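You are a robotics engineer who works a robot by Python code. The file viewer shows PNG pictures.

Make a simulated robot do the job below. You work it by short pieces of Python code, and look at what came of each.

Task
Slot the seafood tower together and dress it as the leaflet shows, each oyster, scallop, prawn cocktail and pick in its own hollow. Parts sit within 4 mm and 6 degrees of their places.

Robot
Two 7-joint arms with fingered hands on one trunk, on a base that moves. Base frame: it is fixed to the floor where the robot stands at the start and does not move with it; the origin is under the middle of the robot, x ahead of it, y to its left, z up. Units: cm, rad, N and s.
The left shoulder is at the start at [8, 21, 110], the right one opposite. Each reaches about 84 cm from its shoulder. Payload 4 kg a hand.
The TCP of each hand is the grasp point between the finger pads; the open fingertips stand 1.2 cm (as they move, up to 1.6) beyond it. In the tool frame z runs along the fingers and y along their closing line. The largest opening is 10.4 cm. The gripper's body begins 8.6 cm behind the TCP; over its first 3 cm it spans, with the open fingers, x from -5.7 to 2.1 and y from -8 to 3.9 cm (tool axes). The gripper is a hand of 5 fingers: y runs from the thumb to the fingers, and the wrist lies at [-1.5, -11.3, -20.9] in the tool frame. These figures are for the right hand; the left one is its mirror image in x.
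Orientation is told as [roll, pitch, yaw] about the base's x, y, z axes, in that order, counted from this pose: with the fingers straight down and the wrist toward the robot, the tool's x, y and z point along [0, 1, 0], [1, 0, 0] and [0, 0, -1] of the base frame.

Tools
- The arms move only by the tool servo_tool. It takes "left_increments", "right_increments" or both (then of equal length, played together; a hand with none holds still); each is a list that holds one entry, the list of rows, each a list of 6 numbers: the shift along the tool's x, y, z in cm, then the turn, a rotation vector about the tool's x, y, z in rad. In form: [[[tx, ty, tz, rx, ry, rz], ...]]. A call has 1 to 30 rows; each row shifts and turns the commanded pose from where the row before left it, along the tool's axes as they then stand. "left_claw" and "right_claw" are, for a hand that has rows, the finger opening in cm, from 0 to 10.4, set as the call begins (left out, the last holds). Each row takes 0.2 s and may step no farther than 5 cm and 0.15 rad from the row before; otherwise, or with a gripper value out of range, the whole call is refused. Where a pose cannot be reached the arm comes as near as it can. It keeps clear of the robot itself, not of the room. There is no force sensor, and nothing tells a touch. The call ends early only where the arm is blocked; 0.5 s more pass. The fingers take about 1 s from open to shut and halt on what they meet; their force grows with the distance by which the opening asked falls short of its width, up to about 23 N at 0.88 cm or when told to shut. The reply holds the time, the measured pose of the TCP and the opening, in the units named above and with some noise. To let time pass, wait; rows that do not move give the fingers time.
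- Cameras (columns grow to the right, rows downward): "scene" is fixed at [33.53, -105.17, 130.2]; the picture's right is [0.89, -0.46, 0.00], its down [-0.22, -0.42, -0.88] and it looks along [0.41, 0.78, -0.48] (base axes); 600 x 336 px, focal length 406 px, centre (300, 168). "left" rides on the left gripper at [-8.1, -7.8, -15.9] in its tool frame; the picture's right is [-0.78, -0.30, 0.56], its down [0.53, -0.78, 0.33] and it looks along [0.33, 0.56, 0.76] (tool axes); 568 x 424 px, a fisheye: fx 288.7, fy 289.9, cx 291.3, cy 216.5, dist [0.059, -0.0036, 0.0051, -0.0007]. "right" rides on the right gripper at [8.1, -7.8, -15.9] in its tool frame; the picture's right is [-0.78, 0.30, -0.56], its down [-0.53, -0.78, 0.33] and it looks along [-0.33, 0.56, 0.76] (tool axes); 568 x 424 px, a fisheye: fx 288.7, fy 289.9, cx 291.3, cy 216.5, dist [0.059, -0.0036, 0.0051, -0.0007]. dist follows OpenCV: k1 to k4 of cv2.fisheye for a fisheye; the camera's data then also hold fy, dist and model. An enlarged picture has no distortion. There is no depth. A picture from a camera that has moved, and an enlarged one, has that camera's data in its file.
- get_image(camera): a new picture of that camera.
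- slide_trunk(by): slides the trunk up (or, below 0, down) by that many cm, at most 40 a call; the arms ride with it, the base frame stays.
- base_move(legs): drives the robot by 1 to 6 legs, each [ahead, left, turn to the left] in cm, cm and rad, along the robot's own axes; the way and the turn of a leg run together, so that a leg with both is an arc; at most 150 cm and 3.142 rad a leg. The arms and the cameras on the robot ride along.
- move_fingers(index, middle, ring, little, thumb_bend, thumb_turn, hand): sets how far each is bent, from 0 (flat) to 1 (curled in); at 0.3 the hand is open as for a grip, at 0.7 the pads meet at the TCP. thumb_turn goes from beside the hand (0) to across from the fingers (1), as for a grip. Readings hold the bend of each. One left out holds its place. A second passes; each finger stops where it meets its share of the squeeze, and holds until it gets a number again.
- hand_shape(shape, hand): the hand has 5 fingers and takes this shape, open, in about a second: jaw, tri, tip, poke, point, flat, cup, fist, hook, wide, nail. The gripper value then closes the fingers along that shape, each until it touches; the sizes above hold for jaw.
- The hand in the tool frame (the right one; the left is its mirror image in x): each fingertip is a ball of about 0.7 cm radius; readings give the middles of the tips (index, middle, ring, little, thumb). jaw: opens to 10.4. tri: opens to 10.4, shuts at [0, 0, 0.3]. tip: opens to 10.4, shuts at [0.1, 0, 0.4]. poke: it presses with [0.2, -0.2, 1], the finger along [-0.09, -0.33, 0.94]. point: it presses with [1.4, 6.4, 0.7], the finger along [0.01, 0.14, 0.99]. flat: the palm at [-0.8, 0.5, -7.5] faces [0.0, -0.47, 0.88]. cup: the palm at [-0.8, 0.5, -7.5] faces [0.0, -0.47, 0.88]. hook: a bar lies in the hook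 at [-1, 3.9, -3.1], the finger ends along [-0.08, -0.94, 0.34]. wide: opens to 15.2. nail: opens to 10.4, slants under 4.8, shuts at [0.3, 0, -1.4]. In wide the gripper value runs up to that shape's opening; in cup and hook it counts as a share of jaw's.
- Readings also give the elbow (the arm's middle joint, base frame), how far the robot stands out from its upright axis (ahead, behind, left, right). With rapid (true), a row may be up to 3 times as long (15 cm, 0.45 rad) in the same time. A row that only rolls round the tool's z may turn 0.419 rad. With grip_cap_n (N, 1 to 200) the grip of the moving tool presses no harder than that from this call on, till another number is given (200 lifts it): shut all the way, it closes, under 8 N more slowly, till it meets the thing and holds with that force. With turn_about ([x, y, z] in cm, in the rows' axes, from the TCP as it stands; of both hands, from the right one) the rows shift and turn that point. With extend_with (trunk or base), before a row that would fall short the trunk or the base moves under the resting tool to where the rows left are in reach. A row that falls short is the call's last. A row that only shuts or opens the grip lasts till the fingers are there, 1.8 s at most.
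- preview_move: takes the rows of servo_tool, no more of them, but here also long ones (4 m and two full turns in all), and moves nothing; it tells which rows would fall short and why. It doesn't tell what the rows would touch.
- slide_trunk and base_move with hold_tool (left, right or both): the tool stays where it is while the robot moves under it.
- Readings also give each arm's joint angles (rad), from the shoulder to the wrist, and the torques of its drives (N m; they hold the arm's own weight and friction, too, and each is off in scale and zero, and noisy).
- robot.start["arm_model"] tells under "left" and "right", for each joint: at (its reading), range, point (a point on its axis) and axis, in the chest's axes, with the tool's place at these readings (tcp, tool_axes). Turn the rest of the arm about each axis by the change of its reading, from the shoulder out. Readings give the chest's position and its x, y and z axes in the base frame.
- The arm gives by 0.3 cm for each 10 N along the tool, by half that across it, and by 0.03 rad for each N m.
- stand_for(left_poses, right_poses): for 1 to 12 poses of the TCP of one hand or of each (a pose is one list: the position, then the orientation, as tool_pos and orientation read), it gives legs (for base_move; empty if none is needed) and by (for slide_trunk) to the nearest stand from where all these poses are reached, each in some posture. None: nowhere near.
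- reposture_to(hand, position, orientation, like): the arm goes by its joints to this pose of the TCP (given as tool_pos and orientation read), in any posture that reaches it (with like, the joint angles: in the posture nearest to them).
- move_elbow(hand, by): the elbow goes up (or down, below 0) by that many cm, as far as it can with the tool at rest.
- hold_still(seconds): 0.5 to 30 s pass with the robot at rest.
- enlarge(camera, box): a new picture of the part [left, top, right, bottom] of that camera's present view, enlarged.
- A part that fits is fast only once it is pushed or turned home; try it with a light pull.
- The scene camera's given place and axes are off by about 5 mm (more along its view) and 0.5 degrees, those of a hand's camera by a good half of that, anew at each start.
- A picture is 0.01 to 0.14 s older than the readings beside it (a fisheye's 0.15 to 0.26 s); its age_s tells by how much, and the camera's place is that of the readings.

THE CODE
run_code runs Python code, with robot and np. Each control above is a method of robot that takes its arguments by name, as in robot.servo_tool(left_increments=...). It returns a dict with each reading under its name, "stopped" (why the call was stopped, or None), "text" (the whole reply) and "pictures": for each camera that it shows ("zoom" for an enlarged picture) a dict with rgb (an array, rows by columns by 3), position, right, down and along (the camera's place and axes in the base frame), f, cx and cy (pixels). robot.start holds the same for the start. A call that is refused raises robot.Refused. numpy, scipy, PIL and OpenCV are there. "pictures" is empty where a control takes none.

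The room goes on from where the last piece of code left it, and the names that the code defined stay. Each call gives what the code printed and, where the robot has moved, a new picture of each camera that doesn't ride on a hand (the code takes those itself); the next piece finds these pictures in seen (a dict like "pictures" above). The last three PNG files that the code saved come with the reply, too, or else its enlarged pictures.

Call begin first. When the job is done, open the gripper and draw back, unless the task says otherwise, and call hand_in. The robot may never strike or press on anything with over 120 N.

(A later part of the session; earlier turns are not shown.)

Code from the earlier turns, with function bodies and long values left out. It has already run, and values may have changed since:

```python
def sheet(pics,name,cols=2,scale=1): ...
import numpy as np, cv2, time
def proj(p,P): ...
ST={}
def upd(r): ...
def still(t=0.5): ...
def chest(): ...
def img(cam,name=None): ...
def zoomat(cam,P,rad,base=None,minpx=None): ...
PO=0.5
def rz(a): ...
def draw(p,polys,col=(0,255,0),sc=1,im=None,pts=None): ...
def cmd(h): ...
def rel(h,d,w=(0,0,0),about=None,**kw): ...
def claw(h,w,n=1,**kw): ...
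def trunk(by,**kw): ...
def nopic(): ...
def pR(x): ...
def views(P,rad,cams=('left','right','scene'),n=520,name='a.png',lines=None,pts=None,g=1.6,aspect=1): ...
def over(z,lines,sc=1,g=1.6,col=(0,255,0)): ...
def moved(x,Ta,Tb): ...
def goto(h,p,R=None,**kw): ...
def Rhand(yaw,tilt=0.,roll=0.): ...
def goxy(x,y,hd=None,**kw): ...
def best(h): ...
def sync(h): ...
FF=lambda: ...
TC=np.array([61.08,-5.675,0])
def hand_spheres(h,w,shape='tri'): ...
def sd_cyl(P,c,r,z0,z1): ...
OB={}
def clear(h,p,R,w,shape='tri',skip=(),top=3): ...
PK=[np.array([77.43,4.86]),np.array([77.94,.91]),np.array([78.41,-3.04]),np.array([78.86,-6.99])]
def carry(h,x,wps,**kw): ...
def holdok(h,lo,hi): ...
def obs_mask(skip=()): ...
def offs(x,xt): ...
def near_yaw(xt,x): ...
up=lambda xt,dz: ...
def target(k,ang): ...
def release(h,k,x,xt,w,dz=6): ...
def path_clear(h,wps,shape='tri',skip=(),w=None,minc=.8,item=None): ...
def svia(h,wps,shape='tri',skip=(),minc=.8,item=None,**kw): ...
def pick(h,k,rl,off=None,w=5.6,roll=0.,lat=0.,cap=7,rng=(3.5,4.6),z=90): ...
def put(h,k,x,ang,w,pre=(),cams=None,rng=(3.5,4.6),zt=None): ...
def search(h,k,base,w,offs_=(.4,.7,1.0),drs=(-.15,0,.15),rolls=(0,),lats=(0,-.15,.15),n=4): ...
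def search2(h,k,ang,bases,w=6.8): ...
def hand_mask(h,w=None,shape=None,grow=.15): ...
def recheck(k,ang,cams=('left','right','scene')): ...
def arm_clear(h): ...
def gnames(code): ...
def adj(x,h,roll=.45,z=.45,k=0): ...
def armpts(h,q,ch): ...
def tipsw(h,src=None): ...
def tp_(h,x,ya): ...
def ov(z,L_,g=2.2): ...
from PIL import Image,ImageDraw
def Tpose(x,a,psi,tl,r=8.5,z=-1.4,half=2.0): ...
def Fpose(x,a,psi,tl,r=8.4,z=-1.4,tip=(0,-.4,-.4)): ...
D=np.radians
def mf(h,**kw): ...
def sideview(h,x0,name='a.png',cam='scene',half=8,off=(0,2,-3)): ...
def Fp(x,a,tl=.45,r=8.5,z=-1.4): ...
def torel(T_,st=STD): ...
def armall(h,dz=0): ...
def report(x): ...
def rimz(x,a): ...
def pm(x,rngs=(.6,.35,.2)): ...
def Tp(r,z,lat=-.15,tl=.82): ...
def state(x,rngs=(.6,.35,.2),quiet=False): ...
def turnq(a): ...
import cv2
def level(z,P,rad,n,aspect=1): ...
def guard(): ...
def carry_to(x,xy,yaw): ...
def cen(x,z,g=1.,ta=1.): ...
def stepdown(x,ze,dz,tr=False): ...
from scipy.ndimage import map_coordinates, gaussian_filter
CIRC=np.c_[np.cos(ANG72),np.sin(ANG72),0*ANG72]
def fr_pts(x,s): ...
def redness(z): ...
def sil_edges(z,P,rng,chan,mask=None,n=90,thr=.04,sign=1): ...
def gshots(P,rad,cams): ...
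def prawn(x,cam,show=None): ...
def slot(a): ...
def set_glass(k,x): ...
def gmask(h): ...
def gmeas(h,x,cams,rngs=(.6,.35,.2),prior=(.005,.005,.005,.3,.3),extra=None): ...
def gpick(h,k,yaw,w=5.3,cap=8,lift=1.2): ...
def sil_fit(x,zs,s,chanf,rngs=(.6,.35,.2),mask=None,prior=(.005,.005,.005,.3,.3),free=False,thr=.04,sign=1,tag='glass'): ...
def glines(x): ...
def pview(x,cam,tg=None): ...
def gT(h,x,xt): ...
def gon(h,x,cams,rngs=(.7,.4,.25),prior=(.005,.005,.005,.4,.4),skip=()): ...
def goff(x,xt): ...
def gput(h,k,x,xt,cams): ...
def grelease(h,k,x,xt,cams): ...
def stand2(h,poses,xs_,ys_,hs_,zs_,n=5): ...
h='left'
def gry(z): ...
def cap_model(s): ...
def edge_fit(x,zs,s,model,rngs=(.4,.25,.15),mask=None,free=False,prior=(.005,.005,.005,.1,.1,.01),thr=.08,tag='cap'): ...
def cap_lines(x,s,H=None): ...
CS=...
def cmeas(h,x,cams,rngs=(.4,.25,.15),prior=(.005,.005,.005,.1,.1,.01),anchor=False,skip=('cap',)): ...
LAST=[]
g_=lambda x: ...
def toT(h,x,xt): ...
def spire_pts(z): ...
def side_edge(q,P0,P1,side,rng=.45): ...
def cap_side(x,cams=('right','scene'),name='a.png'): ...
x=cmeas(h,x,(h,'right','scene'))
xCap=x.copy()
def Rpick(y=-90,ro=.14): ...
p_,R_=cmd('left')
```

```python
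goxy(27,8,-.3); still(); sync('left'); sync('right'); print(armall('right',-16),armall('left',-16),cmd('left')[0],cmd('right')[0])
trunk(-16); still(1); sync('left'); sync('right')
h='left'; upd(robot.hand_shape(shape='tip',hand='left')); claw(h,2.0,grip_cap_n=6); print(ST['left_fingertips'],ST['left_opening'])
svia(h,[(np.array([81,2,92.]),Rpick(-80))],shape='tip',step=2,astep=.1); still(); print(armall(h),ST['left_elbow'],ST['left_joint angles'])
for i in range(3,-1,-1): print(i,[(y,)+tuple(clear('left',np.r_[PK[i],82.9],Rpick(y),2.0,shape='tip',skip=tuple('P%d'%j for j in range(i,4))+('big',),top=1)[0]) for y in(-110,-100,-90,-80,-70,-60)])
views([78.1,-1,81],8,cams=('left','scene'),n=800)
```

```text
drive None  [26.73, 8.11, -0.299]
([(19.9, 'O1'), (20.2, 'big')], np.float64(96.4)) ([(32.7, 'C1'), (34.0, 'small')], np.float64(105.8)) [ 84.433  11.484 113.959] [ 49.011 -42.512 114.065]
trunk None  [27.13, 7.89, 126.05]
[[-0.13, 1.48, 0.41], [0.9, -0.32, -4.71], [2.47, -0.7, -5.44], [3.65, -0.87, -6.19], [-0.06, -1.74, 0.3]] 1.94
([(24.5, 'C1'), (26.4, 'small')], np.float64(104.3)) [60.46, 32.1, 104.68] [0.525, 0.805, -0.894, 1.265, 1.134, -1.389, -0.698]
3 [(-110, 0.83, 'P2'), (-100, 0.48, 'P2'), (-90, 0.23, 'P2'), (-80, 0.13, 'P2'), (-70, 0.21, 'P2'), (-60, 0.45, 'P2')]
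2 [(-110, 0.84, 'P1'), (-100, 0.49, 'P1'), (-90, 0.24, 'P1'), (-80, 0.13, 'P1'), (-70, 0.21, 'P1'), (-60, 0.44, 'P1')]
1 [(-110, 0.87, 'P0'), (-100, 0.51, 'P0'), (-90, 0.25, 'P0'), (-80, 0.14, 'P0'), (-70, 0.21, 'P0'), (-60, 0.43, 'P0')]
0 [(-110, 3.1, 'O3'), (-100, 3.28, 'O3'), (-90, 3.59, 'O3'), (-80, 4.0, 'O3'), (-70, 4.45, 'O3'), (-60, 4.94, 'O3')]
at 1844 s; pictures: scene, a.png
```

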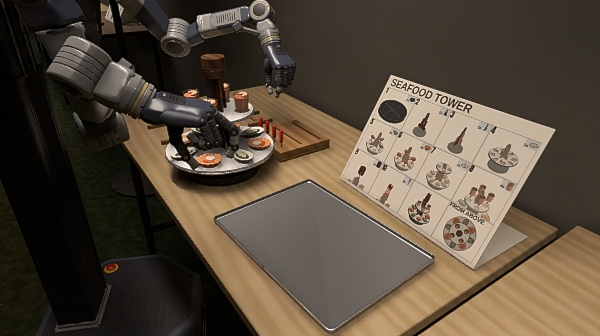

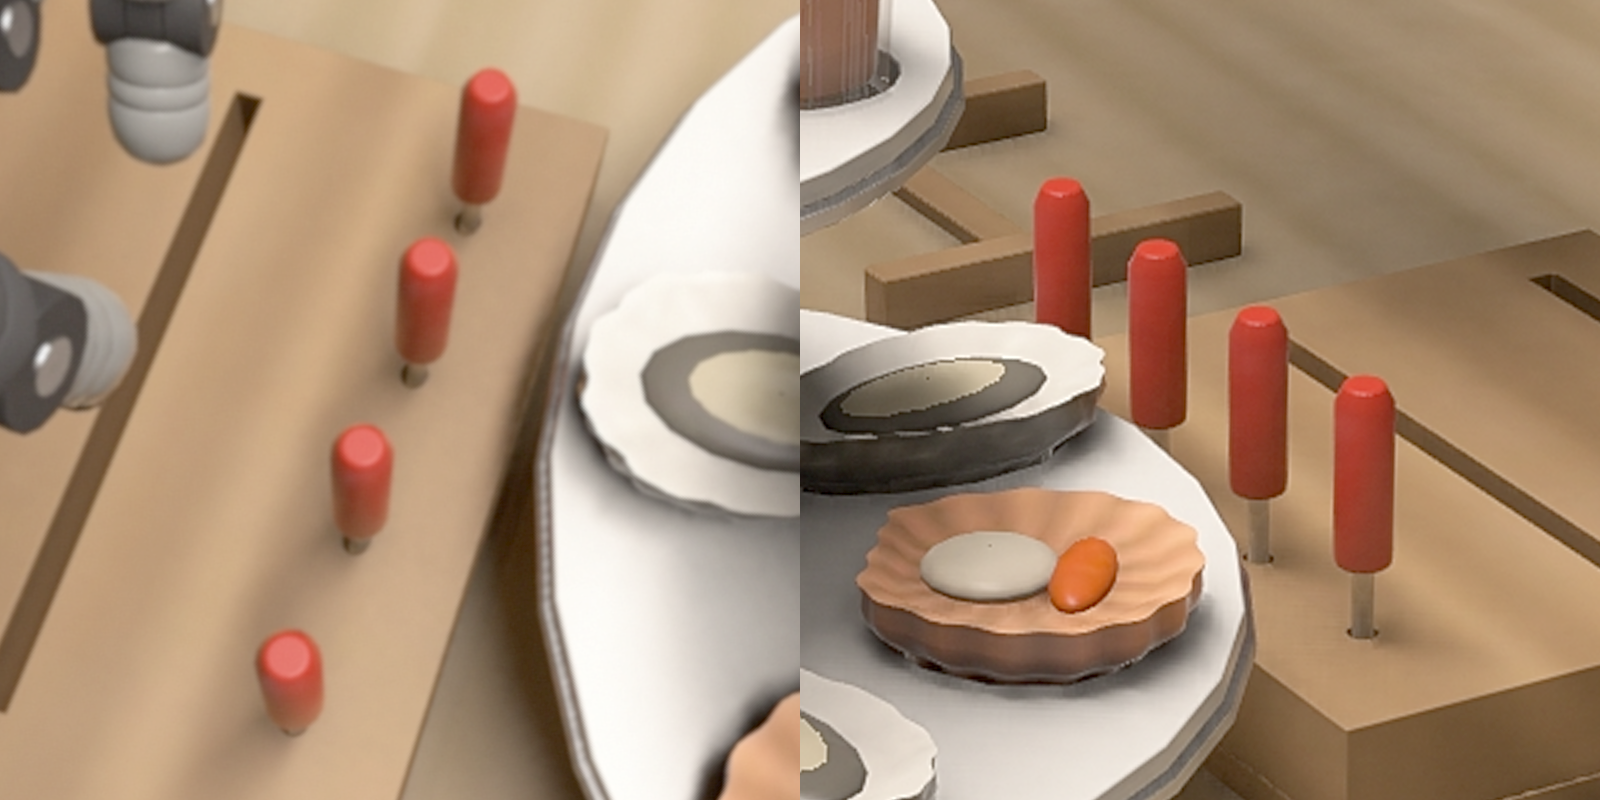

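```python
def fr_pts(x,s): return x[:3]+np.concatenate([CIRC*s[i]+[0,0,s[i+1]] for i in range(0,len(s),2)])@pR(x).T
PSH=np.array([.55,0,.55,3.55,.38,4.0]); XP={}; SS=[]
for i in range(4):
    x=np.r_[PK[i],79.6,0,0,0]; zs=gshots(x[:3]+[0,0,1.5],3,('left','scene'))
    m2=obs_mask(('P%d'%i,'big')); x,s=sil_fit(x,zs,PSH,redness,(.4,.25,.15),m2,prior=(.005,.005,.005,.05,.05),free=True,thr=.08,tag='pick'); x[2]+=s[1]; s[1::2]-=s[1]; XP[i]=x; SS.append(s)
print(np.array(SS).round(2),[XP[i][:3].round(2) for i in XP])
```

```text
fit pick [77.61  5.01 79.49] lean [-2.1 -2. ] med 0.014 in 0.95 [90, 60] [ 0.59 -0.08  0.52  3.47  0.38  4.1 ]
 fit pick [78.07  1.01 79.73] lean [-2.1 -0.9] med 0.022 in 0.85 [90, 90] [0.6  0.13 0.5  3.51 0.37 3.92]
 fit pick [78.51 -2.95 79.59] lean [-1.4 -1.6] med 0.014 in 0.97 [90, 76] [ 0.56 -0.02  0.52  3.56  0.33  4.  ]
 fit pick [78.98 -6.97 79.53] lean [-1.5 -0.7] med 0.012 in 0.95 [90, 76] [ 0.52 -0.09  0.5   3.56  0.33  4.08]
[[0.59 0.   0.52 3.56 0.38 4.18]
 [0.6  0.   0.5  3.39 0.37 3.79]
 [0.56 0.   0.52 3.58 0.33 4.02]
 [0.52 0.   0.5  3.65 0.33 4.17]] [array([77.61,  5.01, 79.41]), array([78.07,  1.01, 79.86]), array([78.51, -2.95, 79.58]), array([78.98, -6.97, 79.44])]
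at 1844 s; pictures: none.png
```

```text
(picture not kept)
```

```python
PSH=np.array([.55,0,.53,3.57,.35,4.05])
def pkmeas(h,x,cams,rngs=(.4,.25,.15),prior=(.005,.005,.005,.05,.05),skip=()):
    still(); zs=gshots(x[:3]+[0,0,1],3.2,cams); m1=hand_mask(h,grow=.05); m2=obs_mask(tuple(skip)+('big','small')); LAST[:]=zs
    return sil_fit(x,zs,PSH,redness,rngs,lambda z,P:m1(z,P)&m2(z,P),prior,thr=.08,tag='pick')
def pk_approach(i,yaw=-107):
    h='left'; k='P%d'%i; R=Rpick(yaw); x=XP[i].copy(); x[2]=79.55; g=lambda x:x[:3]+pR(x)@[0,0,2.95]-R@[-.09,-.05,.35]
    svia(h,[(g(x)+[0,0,5],R),(g(x)+[0,0,2.6],R)],shape='tip',step=1.5,astep=.1,skip=(k,),minc=.5)
    x=pkmeas(h,x,(h,),prior=(.005,.005,5,.3,.3),skip=(k,)); dlt=cmd(h)[0]-best(h)[0]; print('  cmd-cam',dlt.round(2),clear(h,g(x),R,2.0,shape='tip',skip=(k,'big'),top=2))
    goto(h,g(x)+.7*dlt+[0,0,1.8],R,n=2); goto(h,g(x)+.7*dlt,R,step=.4); still()
    return x
x=pk_approach(3); print((tipsw(h)[[0,4]]-x[:3])@rz(D(-107)))
views(x[:3]+[0,0,2.5],3.5,cams=('left','scene'),n=600)
```

```text
fit pick [79.14 -6.84 79.55] lean [-2.2 -1.6] med 0.009 in 0.96 [70] 
  cmd-cam [0.02 0.11 0.06] [(0.9, 'P2'), (4.17, 'O3')]
[[ 1.725  0.035  2.848]
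 [-1.565  0.109  3.05 ]]
at 1849 s; pictures: scene, none.png, a.png
```

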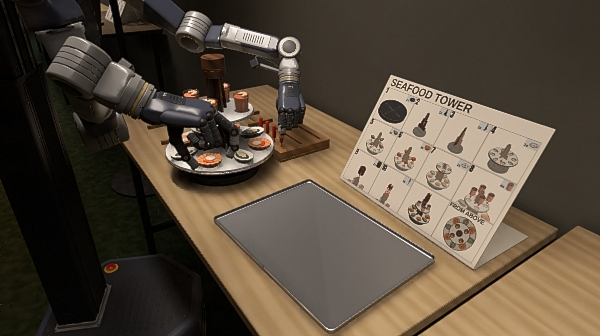

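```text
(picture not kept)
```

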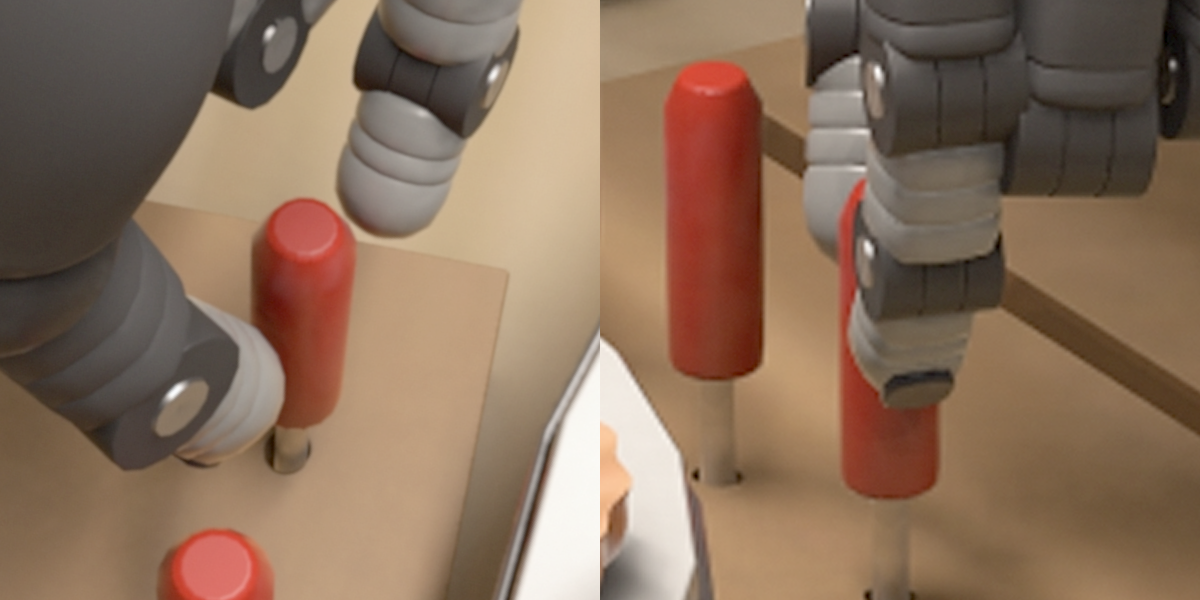

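```python
def pk_take(i,x):
    h='left'; claw(h,0,grip_cap_n=3); still(); claw(h,0,grip_cap_n=6); still(); print('  opening',ST[h+'_opening'],ST[h+'_fingertips'][0],ST[h+'_fingertips'][4]); holdok(h,.4,1.3)
    OB.pop('P%d'%i,None); rel(h,[0,0,1.5],step=.3); rel(h,[0,0,3],step=.6); holdok(h,.4,1.3)
    return pkmeas(h,x+[0,0,4.5,0,0,0],(h,'scene'),(.5,.3,.15))
x=pk_take(3,x); still(2); x=pkmeas(h,x,(h,'scene'))
def pk_lines(x,L=3.8): return [x[:3]+np.array([[0,0,4.05],[0,0,-L]])@pR(x).T]+[fr_pts(x,PSH)[j*72:(j+1)*72] for j in(0,2)]
views(x[:3],5,cams=('left','scene'),n=600,lines=pk_lines(x))
```

```text
opening 0.28 [-0.15, 0.83, 0.54] [-0.02, -1.35, 0.34]
Traceback (most recent call last):
  File "code249", line 5, in <module>
    x=pk_take(3,x); still(2); x=pkmeas(h,x,(h,'scene'))
  File "code249", line 2, in pk_take
    h='left'; claw(h,0,grip_cap_n=3); still(); claw(h,0,grip_cap_n=6); still(); print('  opening',ST[h+'_opening'],ST[h+'_fingertips'][0],ST[h+'_fingertips'][4]); holdok(h,.4,1.3)
                                                                                                                                                                   ~~~~~~^^^^^^^^^^
  File "code106", line 5, in holdok
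    if not lo<ST[h+'_opening']<hi: raise RuntimeError('grip changed %s'%ST[h+'_opening'])
                                   ^^^^^^^^^^^^^^^^^^^^^^^^^^^^^^^^^^^^^^^^^^^^^^^^^^^^^^
RuntimeError: grip changed 0.28
at 1852 s; pictures: scene
```

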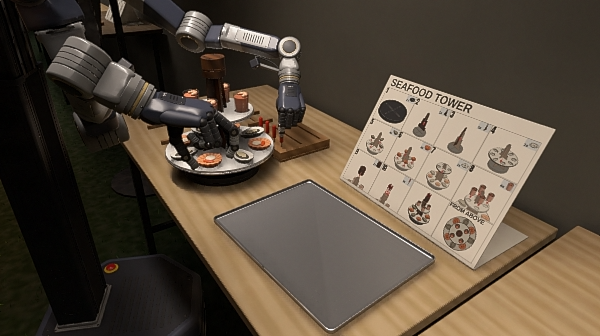

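```python
views(x[:3]+[0,0,2.5],3.5,cams=('left','scene'),n=600); still(1); print(ST[h+'_opening'],ST[h+'_fingertips'],ST['left_bend'])
```

```text
0.28 [[-0.15, 0.83, 0.54], [0.89, -0.32, -5.79], [2.44, -0.46, -6.53], [3.65, -0.63, -6.92], [-0.02, -1.35, 0.34]] [0.66, 1.0, 1.0, 1.0, 0.68, 1.0]
at 1853 s; pictures: scene, a.png
```

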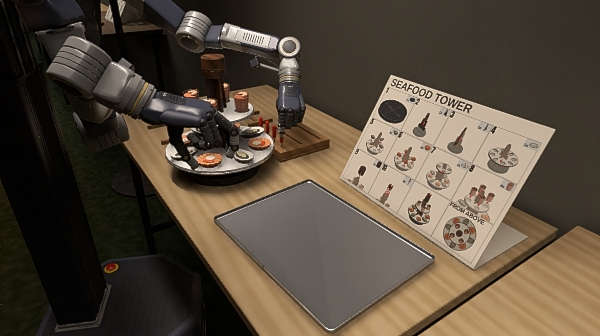

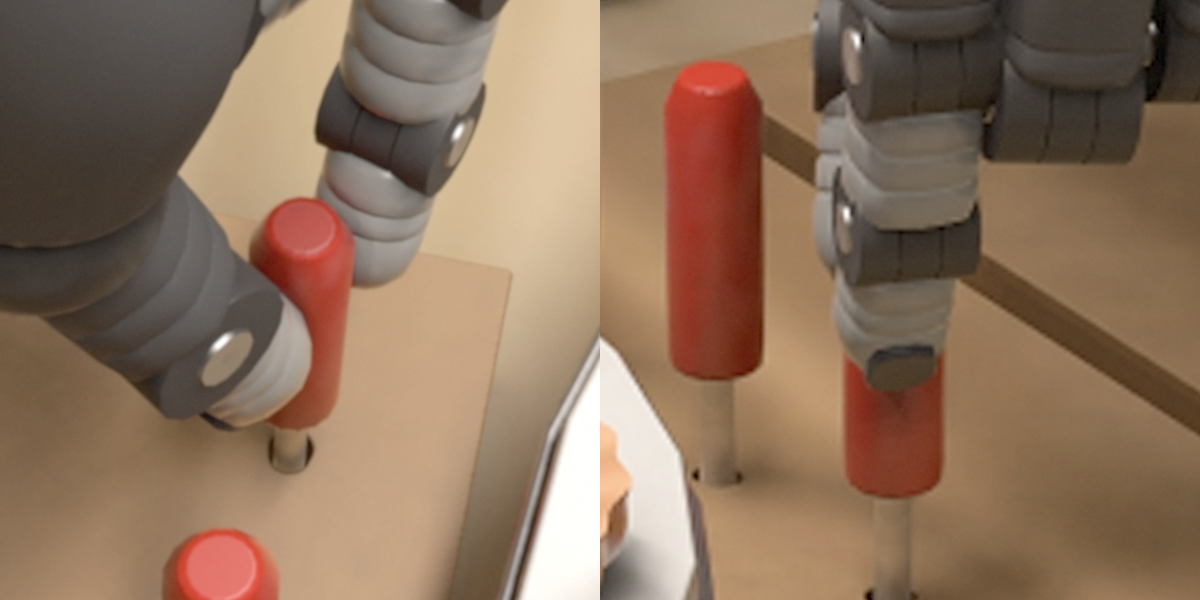

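```python
def pinchok(h='left'):
    f=ST[h+'_fingertips']; g=f[0][1]-f[4][1]
    if not 1.85<g<2.8: raise RuntimeError('pinch changed %.2f'%g)
    return round(g,2)
def pk_lift(i,x):
    h='left'; OB.pop('P%d'%i,None); rel(h,[0,0,1.5],step=.3); rel(h,[0,0,3],step=.6); print('  pinch',pinchok())
    return pkmeas(h,x+[0,0,4.5,0,0,0],(h,'scene'),(.5,.3,.15))
def pk_take(i,x):
    h='left'; claw(h,0,grip_cap_n=3); still(); claw(h,0,grip_cap_n=5); still(); print('  opening',ST[h+'_opening'],pinchok()); return pk_lift(i,x)
x=pk_lift(3,x); still(2); x=pkmeas(h,x,(h,'scene'))
def pk_lines(x,L=3.8): return [x[:3]+np.array([[0,0,4.05],[0,0,-L]])@pR(x).T]+[fr_pts(x,PSH)[j*72:(j+1)*72] for j in(0,2)]
views(x[:3],5,cams=('left','scene'),n=600,lines=pk_lines(x))
```

```text
pinch 2.12
 fit pick [79.07 -6.72 84.2 ] lean [-2.7 -1.5] med 0.022 in 0.99 [59, 38] 
 fit pick [79.1  -6.68 84.21] lean [-3.7 -3.5] med 0.022 in 0.98 [60, 37]
at 1859 s; pictures: scene, none.png, a.png
```

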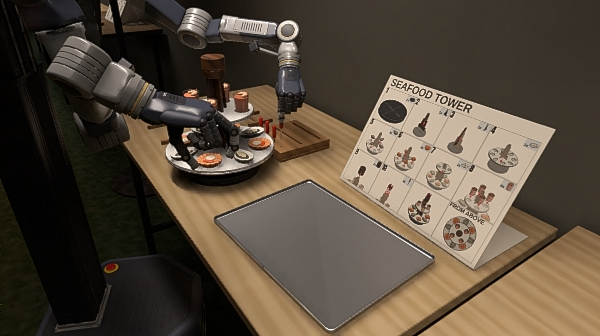

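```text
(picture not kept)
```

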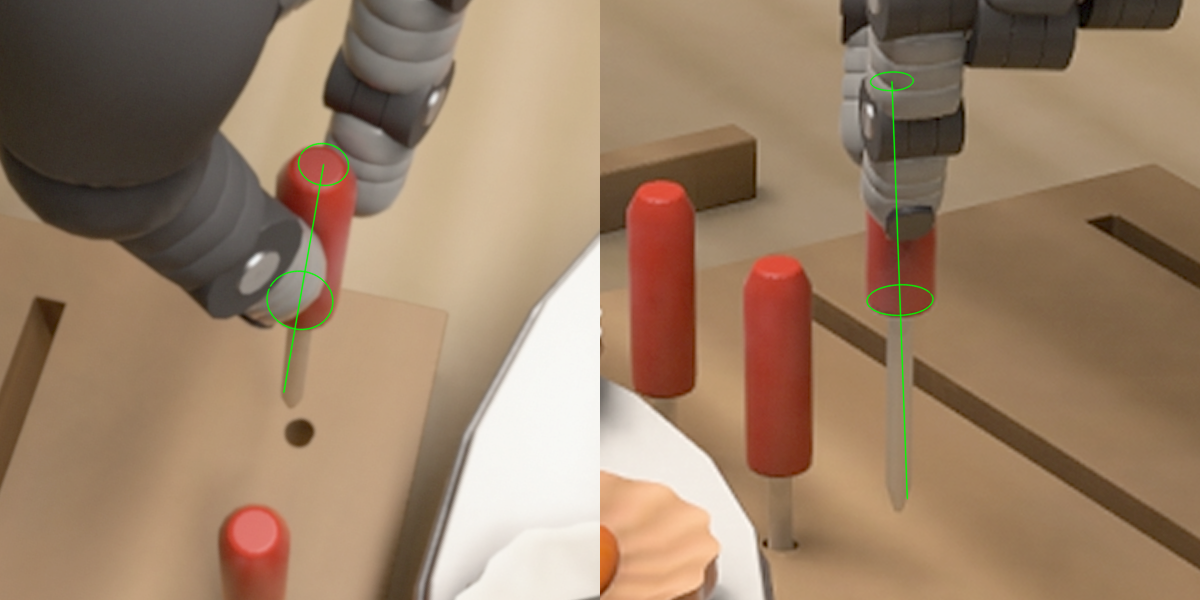

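```python
PL=4.0
def pin_line(z,x,rng=.45):
    a=gry(z); ax=pR(x)[:,2]; r=np.cross(x[:3]-z['position'],ax); r/=np.linalg.norm(r); ts=np.linspace(.55,3.2,24); ss=np.arange(-rng-.4,rng+.4001,.015)
    P=x[:3]-ts[:,None,None]*ax+ss[None,:,None]*r; uv=proj(z,P.reshape(-1,3))-PO
    I=np.stack([map_coordinates(a[...,c_],[uv[:,1],uv[:,0]],order=1,mode='nearest') for c_ in range(3)],-1).reshape(len(ts),len(ss),3)
    dI=np.zeros_like(I); dI[:,3:-3]=I[:,6:]-I[:,:-6]; G=np.linalg.norm(dI,axis=2)+1.5*np.abs(dI[...,0]-dI[...,2]); G=np.sqrt(G); best_=(-1,0,0)
    os_=np.arange(-rng,rng+.001,.015); f=(ts/PL); Sc=np.zeros((len(os_),len(os_)))
    for j,t in enumerate(f):
        c_=os_[:,None]*(1-t)+os_[None,:]*t; Sc+=np.sqrt(np.interp(c_-.205,ss,G[j])*np.interp(c_+.205,ss,G[j]))
    Sc-=.3*len(f)*(os_[:,None]-os_[None,:])**2*.2; i,j=np.unravel_index(Sc.argmax(),Sc.shape); return r,os_[i],os_[j],Sc.max()/np.median(Sc)
def pin_fit(x,zs,rng=.45):
    A=[];b0=[];b1=[]; x=x.copy()
    for z in zs:
        r,o0,o1,q=pin_line(z,x,rng); print('    pin',z.get('cam'),'%.2f %.2f q %.1f'%(o0,o1,q))
        if q>1.25: A.append(r[:2]); b0.append(o0); b1.append(o1)
    A=np.r_[np.array(A).reshape(-1,2),.05*np.eye(2)]; d0=np.linalg.lstsq(A,np.r_[b0,0,0],rcond=None)[0]; d1=np.linalg.lstsq(A,np.r_[b1,0,0],rcond=None)[0]
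    top=x[:3]+np.r_[d0,0]; tip=x[:3]-PL*pR(x)[:,2]+np.r_[d1,0]; ax=(top-tip)/np.linalg.norm(top-tip); a_=rz(-x[5])@ax
    x[:3]=top; x[3]=-a_[1]; x[4]=a_[0]; return x
def tipof(x): return x[:3]-PL*pR(x)[:,2]
zs=gshots(x[:3]-[0,0,1],3.6,('left','scene')); x[3:5]=0; x=pin_fit(x,zs); print(x,np.degrees(pR(x)[:2,2]))
sheet([over(z,pk_lines(x,PL)) for z in zs],'a.png')
def pk_carry(x):
    h='left'; Ta=cmd(h); p_,R_=Ta; it=(R_.T@(x[:3]-[0,0,2]-p_),2.2)
    svia(h,[(p_+[1.5,0,6],R_),(np.array([82,8,101.]),Rpick(-75))],shape='tip',step=1.8,astep=.09); pinchok()
    trunk(145.5-chest()[0][2]); goxy(7,-3,0); still(1); sync('left'); sync('right'); pinchok(); x=moved(x,Ta,cmd(h)); print(x[:3],ST['left_elbow'],cmd('right')[0]); return x
x=pk_carry(x)
```

```text
pin left 0.05 -0.15 q 1.9
    pin scene -0.01 -0.03 q 1.8
[79.066 -6.715 84.208  0.066 -0.027  0.   ] [-1.54  -3.794]
trunk None  [27.06, 7.94, 145.29]
drive None  [7.44, -3.26, 0.006]
[ 59.716  13.22  117.221] [32.77, 33.75, 126.49] [ 43.399 -44.747 117.44 ]
at 1871 s; pictures: scene, none.png, a.png
```

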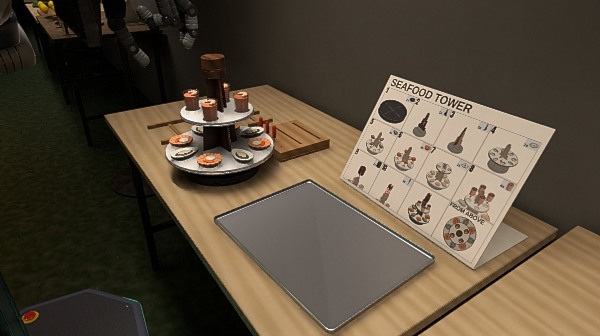

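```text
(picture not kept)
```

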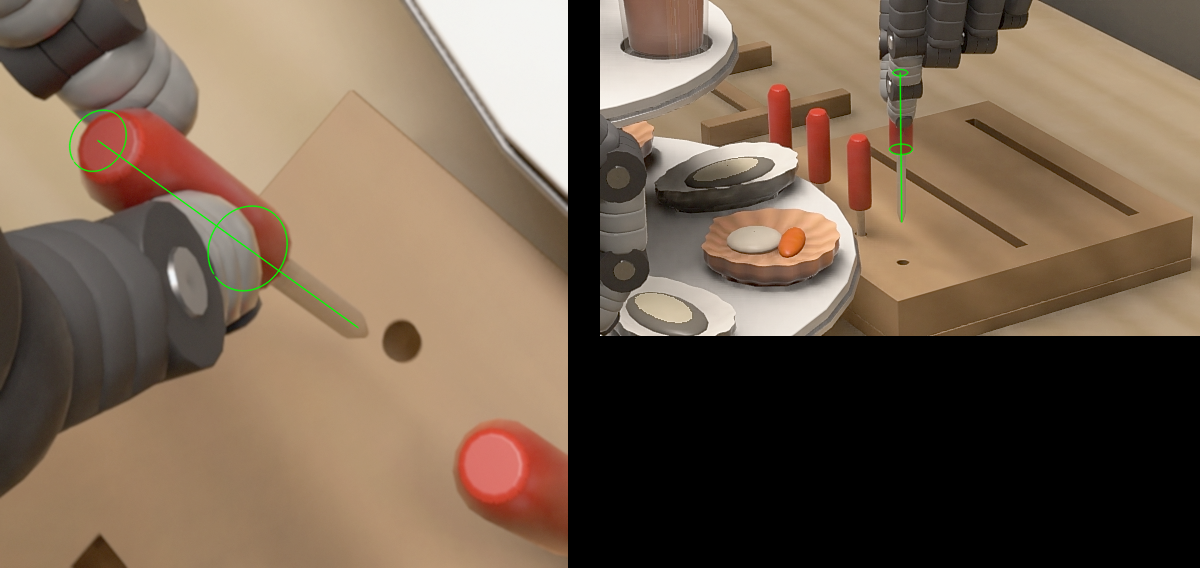

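```python
import inspect
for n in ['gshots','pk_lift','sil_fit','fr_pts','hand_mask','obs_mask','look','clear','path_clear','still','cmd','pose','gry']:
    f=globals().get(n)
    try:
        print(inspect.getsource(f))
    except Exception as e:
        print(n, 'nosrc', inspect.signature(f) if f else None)
print(PSH,PO,list(OB.keys()))
print(cmd('left'),cmd('right'))
o=views(x[:3]+[0,0,0],6,('left','scene'),n=600,lines=pk_lines(x,PL))
```

```text
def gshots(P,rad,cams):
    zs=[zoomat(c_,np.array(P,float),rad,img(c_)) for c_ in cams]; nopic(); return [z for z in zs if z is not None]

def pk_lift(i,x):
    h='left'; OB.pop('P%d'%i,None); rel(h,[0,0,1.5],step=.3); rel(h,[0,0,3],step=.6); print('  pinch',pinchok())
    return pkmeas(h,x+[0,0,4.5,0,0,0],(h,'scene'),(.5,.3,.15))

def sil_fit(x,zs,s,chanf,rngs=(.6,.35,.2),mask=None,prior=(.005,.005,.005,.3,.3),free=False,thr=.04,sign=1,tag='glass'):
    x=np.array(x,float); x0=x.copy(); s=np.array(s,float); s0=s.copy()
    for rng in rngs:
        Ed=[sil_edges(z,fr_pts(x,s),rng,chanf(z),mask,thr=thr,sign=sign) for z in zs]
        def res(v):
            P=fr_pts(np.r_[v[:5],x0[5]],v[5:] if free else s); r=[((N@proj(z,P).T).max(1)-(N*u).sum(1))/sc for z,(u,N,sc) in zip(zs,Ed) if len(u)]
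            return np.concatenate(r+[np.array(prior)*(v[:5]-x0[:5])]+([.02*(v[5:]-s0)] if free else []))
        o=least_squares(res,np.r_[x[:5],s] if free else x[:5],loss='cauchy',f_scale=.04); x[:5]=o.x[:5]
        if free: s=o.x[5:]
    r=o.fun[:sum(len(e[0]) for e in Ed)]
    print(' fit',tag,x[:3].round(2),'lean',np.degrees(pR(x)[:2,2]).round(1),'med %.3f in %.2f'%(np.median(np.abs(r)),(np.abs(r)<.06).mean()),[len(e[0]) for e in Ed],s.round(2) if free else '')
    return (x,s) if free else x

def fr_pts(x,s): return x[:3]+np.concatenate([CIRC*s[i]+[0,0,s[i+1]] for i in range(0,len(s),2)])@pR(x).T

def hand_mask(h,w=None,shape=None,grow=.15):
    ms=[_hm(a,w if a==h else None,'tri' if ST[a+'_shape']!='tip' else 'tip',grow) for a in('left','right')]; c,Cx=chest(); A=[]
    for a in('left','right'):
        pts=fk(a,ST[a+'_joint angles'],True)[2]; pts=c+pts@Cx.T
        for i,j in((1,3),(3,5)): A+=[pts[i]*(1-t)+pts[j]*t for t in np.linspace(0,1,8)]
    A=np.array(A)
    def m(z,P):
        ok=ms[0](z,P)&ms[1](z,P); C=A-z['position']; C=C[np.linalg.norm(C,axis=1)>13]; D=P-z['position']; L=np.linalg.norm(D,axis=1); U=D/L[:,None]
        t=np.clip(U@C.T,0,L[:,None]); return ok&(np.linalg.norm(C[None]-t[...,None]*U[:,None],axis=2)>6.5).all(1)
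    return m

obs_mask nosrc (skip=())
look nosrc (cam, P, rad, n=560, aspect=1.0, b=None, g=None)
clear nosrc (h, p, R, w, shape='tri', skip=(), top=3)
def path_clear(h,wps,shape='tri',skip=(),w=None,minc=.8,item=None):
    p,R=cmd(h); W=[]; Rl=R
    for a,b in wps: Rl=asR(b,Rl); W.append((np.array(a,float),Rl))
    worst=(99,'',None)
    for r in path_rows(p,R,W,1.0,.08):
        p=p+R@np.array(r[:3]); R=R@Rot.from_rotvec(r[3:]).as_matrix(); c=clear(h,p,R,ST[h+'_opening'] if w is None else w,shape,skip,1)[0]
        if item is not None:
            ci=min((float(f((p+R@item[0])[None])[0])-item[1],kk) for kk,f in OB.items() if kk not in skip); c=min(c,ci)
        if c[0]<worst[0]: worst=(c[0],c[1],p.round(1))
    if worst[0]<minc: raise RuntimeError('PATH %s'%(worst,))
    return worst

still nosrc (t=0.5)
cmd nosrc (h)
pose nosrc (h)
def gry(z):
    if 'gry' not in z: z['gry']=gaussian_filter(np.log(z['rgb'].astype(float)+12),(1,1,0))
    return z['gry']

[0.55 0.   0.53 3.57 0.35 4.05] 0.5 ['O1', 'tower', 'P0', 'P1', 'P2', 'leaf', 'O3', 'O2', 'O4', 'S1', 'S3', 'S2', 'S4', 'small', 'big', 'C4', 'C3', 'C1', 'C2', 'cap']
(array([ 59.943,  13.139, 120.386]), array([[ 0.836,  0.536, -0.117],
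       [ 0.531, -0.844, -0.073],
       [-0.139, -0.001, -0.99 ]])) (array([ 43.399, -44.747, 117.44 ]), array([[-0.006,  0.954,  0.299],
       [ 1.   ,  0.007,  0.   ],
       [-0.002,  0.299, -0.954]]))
at 1871 s; pictures: a.png
```

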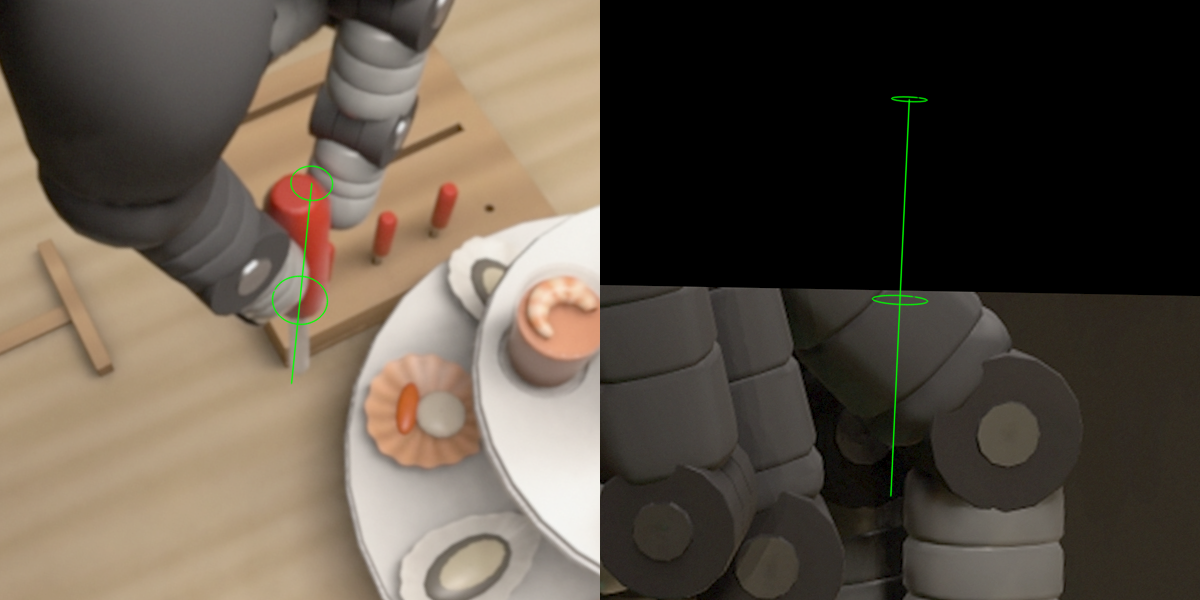

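```python
print(svia('right',[(np.array([47,-26,110.]),Rhand(.45,.5))]))
still()
print(ST['right_elbow'],ST['left_elbow'])
def hole(k,xc=None):
    xc=xCap if xc is None else xc
    return xc[:3]+pR(xc)@rz(np.pi/4+k*np.pi/2)@[CS[1],0,0]
for k in range(4): print(k,hole(k).round(2))
Ta=cmd('left'); Rn=Rpick(-32); it=(Ta[1].T@(x[:3]-[0,0,2]-Ta[0]),2.2)
tp=Ta[1].T@(tipof(x)-Ta[0]); pn=hole(3)+[0,0,3.5]-Rn@tp; print(pn,tp)
print(svia('left',[(np.r_[pn[:2],120],Rn),(pn,Rn)],shape='tip',step=1.5,astep=.08)); still()
x=moved(x,Ta,cmd('left')); print(x,pinchok())
o=views(x[:3]+[0,0,-3],7,('left','right','scene'),n=600,lines=pk_lines(x,PL)+cap_lines(xCap,CS))
```

```text
(array([-0.05, -0.03, -0.02]), array([-0.002, -0.001,  0.003]))
[2.63, -23.45, 118.02] [32.5, 33.66, 126.04]
0 [ 62.32  -3.89 106.19]
1 [ 59.69  -4.52 106.18]
2 [ 60.32  -7.15 106.16]
3 [ 62.95  -6.52 106.17]
[ 63.419  -6.661 116.826] [ 0.873 -0.471  7.102]
(array([0.029, 0.139, 0.056]), array([0.002, 0.003, 0.   ]))
[ 63.18   -6.692 113.661   0.066  -0.027   1.309] 2.14
at 1878 s; pictures: scene, a.png
```

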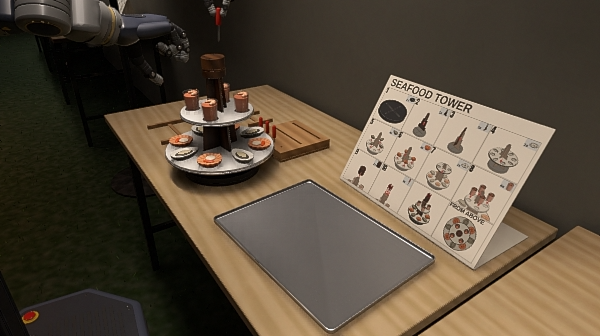

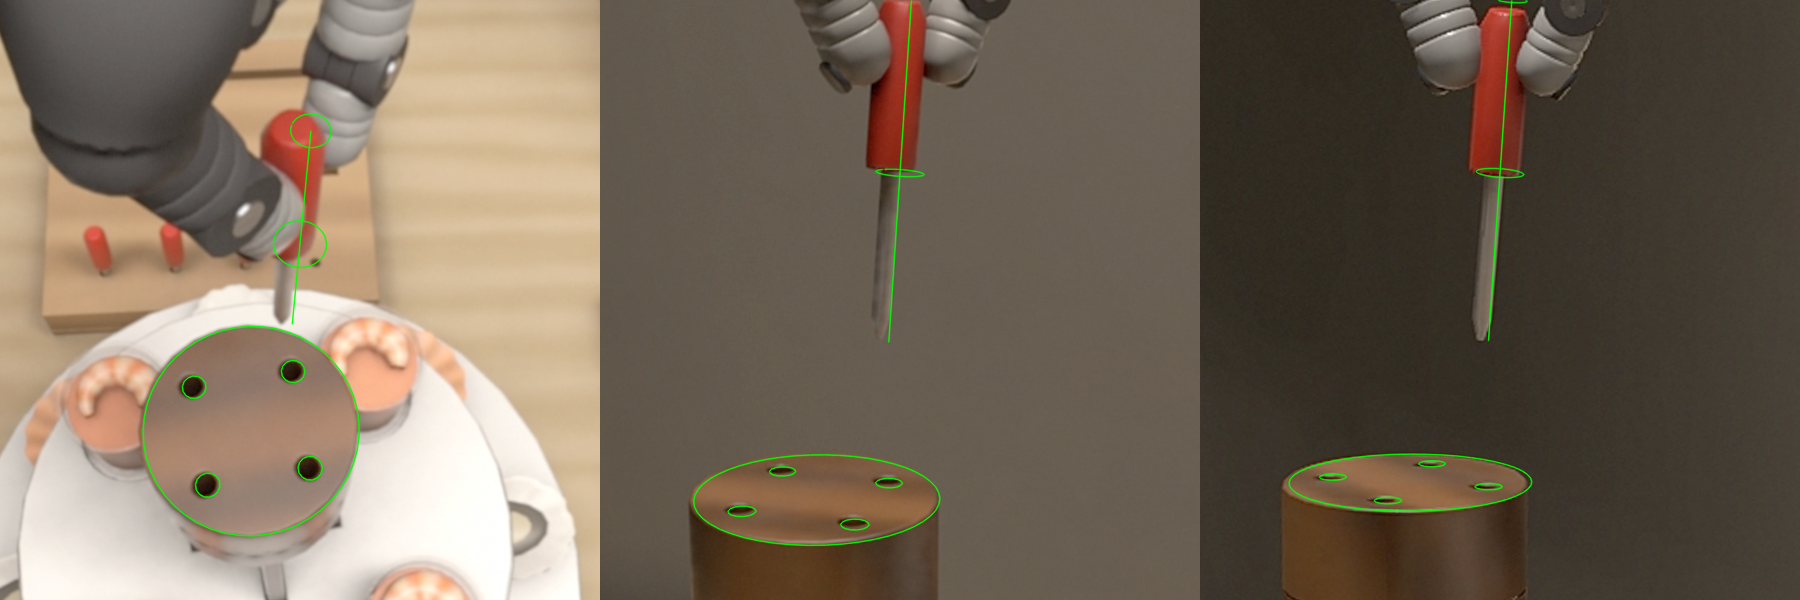

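```python
import io,contextlib
def quiet(f,*a,**k):
    with contextlib.redirect_stdout(io.StringIO()): return f(*a,**k)
PLACED={}
def seg_mask(segs):
    def m(z,P):
        ok=np.ones(len(P),bool); Dv=P-z['position']; L=np.linalg.norm(Dv,axis=1); U=Dv/L[:,None]
        for a,b,r in segs:
            C=np.array([a*(1-t)+b*t for t in np.linspace(0,1,25)])-z['position']; t=np.clip(U@C.T,0,None)
            ok&=(np.linalg.norm(C[None]-t[...,None]*U[:,None],axis=2)>r).all(1)
        return ok
    return m
def pk_segs(x): 
    ax=pR(x)[:,2]; return [(x[:3]-PL*ax if x[2]-PL>106.2 else x[:3]-(x[2]-106.2)*ax,x[:3],.36),(x[:3]+.3*ax,x[:3]+3.8*ax,.7)]
def anchored(x,cams=('left','right','scene'),rad=5.5):
    still(); c_=(xCap[:3]+x[:3]+[0,0,1.5])/2; rad=max(rad,(x[2]+3-xCap[2])/2+1.5); out=[]; m1=hand_mask('left',grow=.1); m2=seg_mask(pk_segs(x)+[s for q in PLACED.values() for s in pk_segs(q)])
    for cam in cams:
        b=img(cam); z=zoomat(cam,c_,rad,b)
        if z is None: continue
        z['cam']=cam; v=xCap[:3]-z['position']; v/=np.linalg.norm(v); tot=np.zeros(3)
        for rngs in((.4,.25),(.15,)):
            xf=quiet(edge_fit,xCap,[z],CS,cap_model,rngs,lambda z,P:m1(z,P)&m2(z,P),prior=(.02,.02,.02,20,20,20))
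            d=xf[:3]-xCap[:3]; d-=v*(d@v); z['position']=z['position']-d; tot+=d
        print('   anchor',cam,tot.round(2)); out.append(z)
    nopic(); LAST[:]=out; return out
def pk_fit(x,zs,rngs=(.4,.25,.15),pin=True):
    m1=hand_mask('left',grow=.05); m2=seg_mask([s for q in PLACED.values() for s in pk_segs(q)])
    xh=sil_fit(x,zs,PSH,redness,rngs,lambda z,P:m1(z,P)&m2(z,P),(.005,.005,.005,.05,.05),thr=.08,tag='handle')
    if not pin: return xh
    xp=pin_fit(xh,zs,.3); print('   pin top',xp[:3].round(2),'lean',np.degrees(pR(xp)[:2,2]).round(1),'tip',tipof(xp).round(2))
    top=xh[:3]+1.0*pR(xh)[:,2]; tip=tipof(xp); ax=(top-tip)/np.linalg.norm(top-tip); xo=xh.copy(); xo[:3]=top-ax; a_=rz(-xo[5])@ax; xo[3]=-a_[1]; xo[4]=a_[0]
    print('   => lean',np.degrees(pR(xo)[:2,2]).round(1),'tip',tipof(xo).round(2)); return xo
def showz(zs,lines,name='a.png',n=620):
    out=[]
    for z in zs:
        q=dict(z); im=z['rgb']; s=n/im.shape[0]
        q['rgb']=(255*(im/255.)**(1/1.5)).astype(np.uint8); r=draw(q,lines); out.append(cv2.resize(r,(int(im.shape[1]*s),n),interpolation=cv2.INTER_AREA))
    W=np.concatenate(out,1)
    if W.shape[1]>1900: W=cv2.resize(W,(1900,int(n*1900/W.shape[1])),interpolation=cv2.INTER_AREA)
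    Image.fromarray(W).save(name)
import cv2
from PIL import Image
zs=anchored(x); x1=pk_fit(x,zs); print([z['rgb'].shape for z in zs])
showz(zs,pk_lines(x1,PL)+cap_lines(xCap,CS))
```

```text
anchor left [0.01 0.08 0.01]
   anchor right [-0.02  0.06  0.03]
   anchor scene [-0.13  0.03 -0.02]
 fit handle [ 63.3   -6.42 113.65] lean [ 6.2 -3.4] med 0.032 in 0.73 [38, 48, 47] 
    pin left 0.08 0.26 q 1.8
    pin right 0.15 0.30 q 2.0
    pin scene 0.26 0.30 q 2.3
   pin top [ 63.54  -6.49 113.65] lean [ 6.4 -0.8] tip [ 63.09  -6.43 109.67]
   => lean [ 3.6 -0.6] tip [ 63.09  -6.43 109.65]
[(568, 568, 3), (568, 568, 3), (336, 600, 3)]
at 1879 s; pictures: scene, none.png, a.png
```

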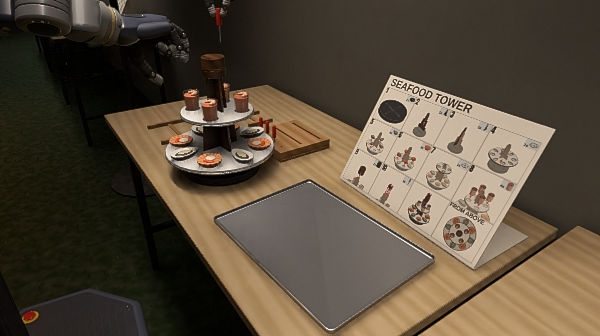

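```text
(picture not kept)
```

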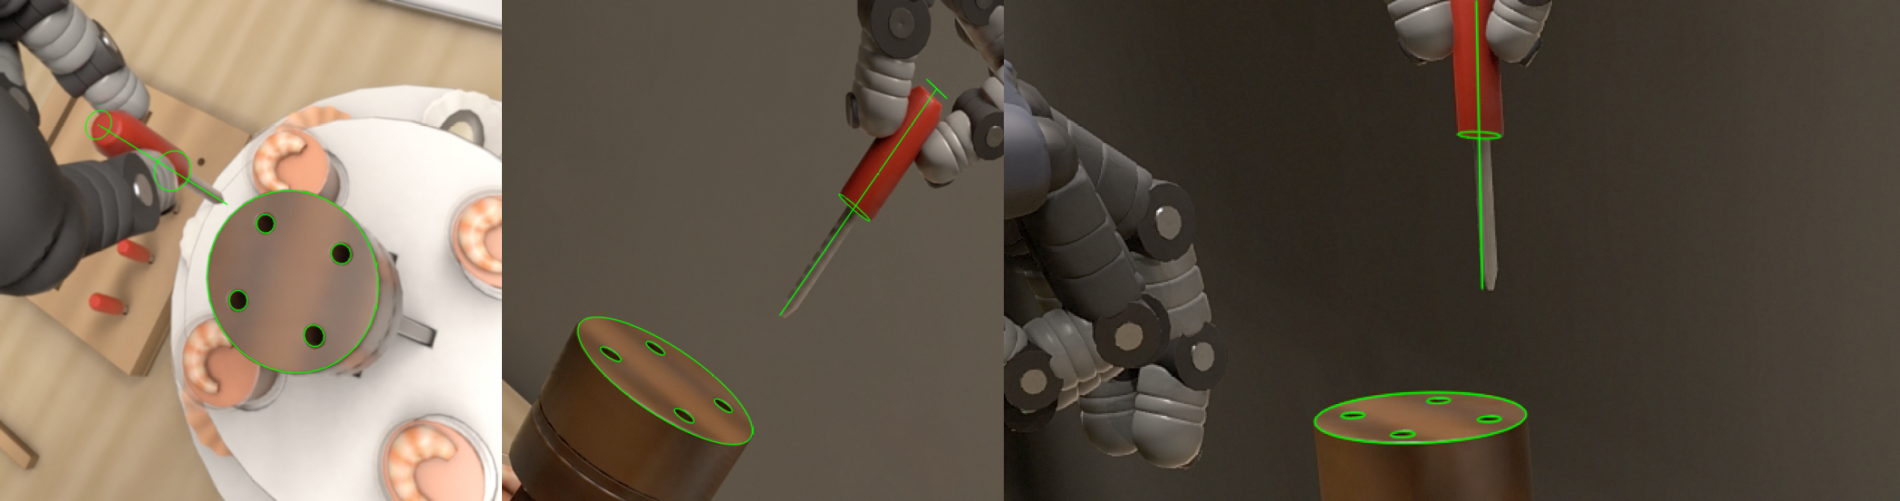

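```python
def strips(zs,x,name='a.png',w=1.2,z0=-4.8,z1=4.6,ppc=90,extra=None):
    out=[]; ax=pR(x)[:,2]
    for z in zs:
        r=np.cross(x[:3]-z['position'],ax); r/=np.linalg.norm(r); ts=np.arange(z1,z0,-1/ppc); ss=np.arange(-w,w,1/ppc)
        P=x[:3]+ts[:,None,None]*ax+ss[None,:,None]*r; uv=proj(z,P.reshape(-1,3))-PO
        I=np.stack([map_coordinates(z['rgb'][...,c_].astype(float),[uv[:,1],uv[:,0]],order=3,mode='constant') for c_ in range(3)],-1).reshape(len(ts),len(ss),3)
        I=np.clip(I/np.percentile(I,99.5),0,1)**(1/1.5)*255; I=np.ascontiguousarray(I.astype(np.uint8)); U=lambda s,t:(int(round((s+w)*ppc)),int(round((z1-t)*ppc)))
        for s,ta,tb in((.55,0,3.6),(.21,-PL,0)):
            for sg in(-1,1):
                for t in np.arange(ta,tb,.4): cv2.line(I,U(sg*s,t),U(sg*s,t+.1),(0,255,0),1)
        for t in(0,-PL,4.05): cv2.line(I,U(-.1,t),U(.1,t),(0,255,255),1)
        cv2.putText(I,'%s r %.2f %.2f'%(z.get('cam','')[:2],r[0],r[1]),(2,14),0,.45,(255,255,0),1)
        out.append(I); out.append(np.zeros((I.shape[0],6,3),np.uint8))
    Image.fromarray(np.concatenate(out,1)).save(name)
strips(zs,x1)
```

```text
at 1879 s; pictures: a.png
```

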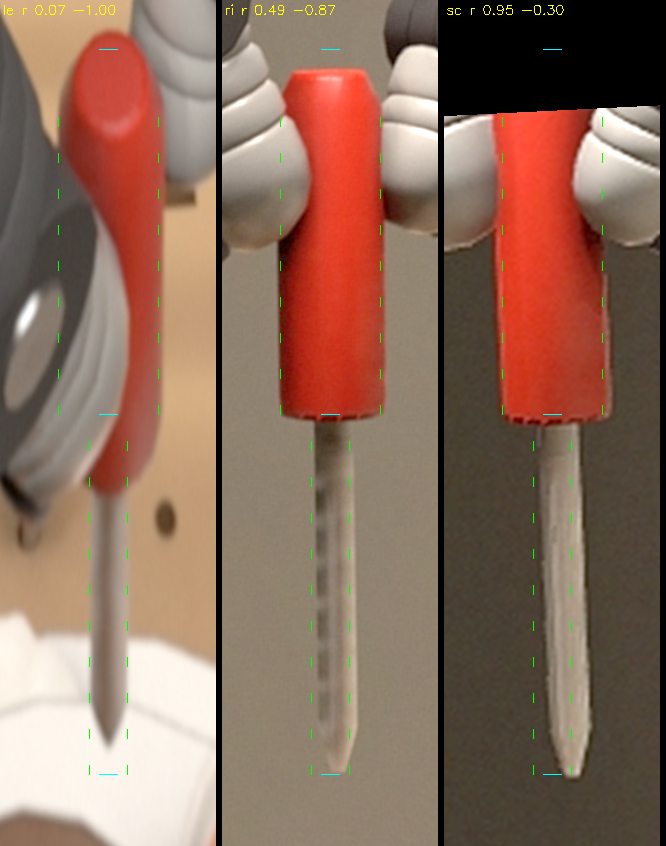

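```python
PSH=np.array([.59,0,.58,3.4,.42,3.85])
x2=pin_fit(x1,zs,.4); x2=pin_fit(x2,zs,.2); x2[2]-=.04; print(x2,np.degrees(pR(x2)[:2,2]),tipof(x2)); strips(zs,x2)
```

```text
pin left 0.04 0.01 q 1.7
    pin right 0.04 0.10 q 1.9
    pin scene 0.08 0.22 q 2.6
    pin left 0.03 -0.00 q 1.2
    pin right -0.00 -0.00 q 1.4
    pin scene -0.00 0.01 q 1.4
[ 63.409  -6.486 113.602   0.024  -0.015   1.309] [ 1.1   -1.177] [ 63.332  -6.404 109.604]
at 1879 s; pictures: a.png
```

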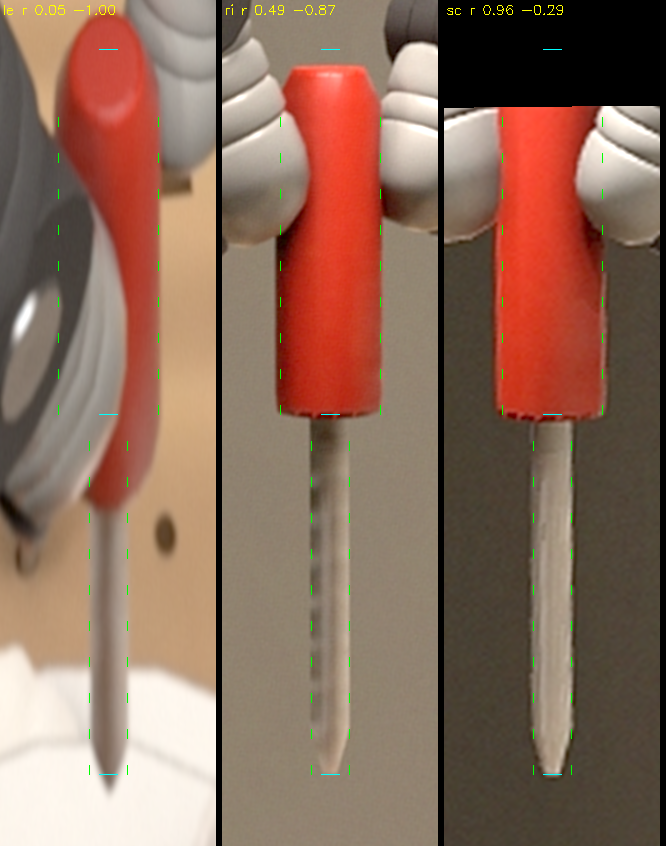

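```python
def pk_meas2(x,cams=('left','right','scene'),rng=.4):
    zs=anchored(x,cams,5); x=quiet(pin_fit,x,zs,rng); x=pin_fit(x,zs,.25); print('   lean',np.degrees(pR(x)[:2,2]).round(1),'tip',tipof(x).round(2)); return x,zs
def pk_to(x,k,dz,step=.8,gain=1.):
    xt=x.copy(); xt[:3]=hole(k)+[0,0,PL]; xt[3:5]=x[3:5]*(1-gain); Ta=cmd('left'); p,R=toT('left',x,xt)(dz); goto('left',p,R,step=step,astep=.03); still(); return moved(x,Ta,cmd('left'))
x=pk_to(x2,3,.8); x,zs=pk_meas2(x); print('off',(tipof(x)-hole(3)).round(2),pinchok())
strips(zs,x,'b.png',z0=-5.8); showz(zs,cap_lines(xCap,CS))
```

```text
anchor left [-0.15 -0.05 -0.06]
   anchor right [-0.02  0.05  0.02]
   anchor scene [-0.13  0.03 -0.02]
    pin left -0.02 0.01 q 1.5
    pin right 0.01 0.01 q 1.7
    pin scene 0.01 0.01 q 1.6
   lean [1.1 0.3] tip [ 62.88  -6.43 106.97]
off [-0.07  0.09  0.8 ] 2.01
at 1881 s; pictures: scene, none.png, b.png, a.png
```

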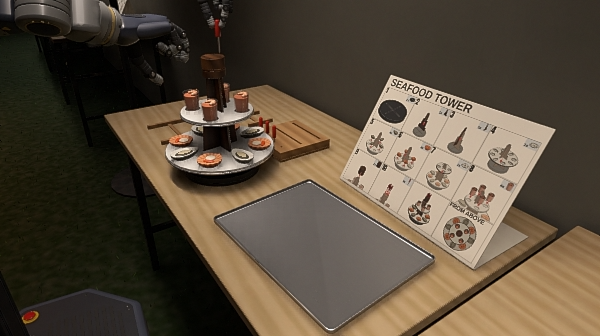

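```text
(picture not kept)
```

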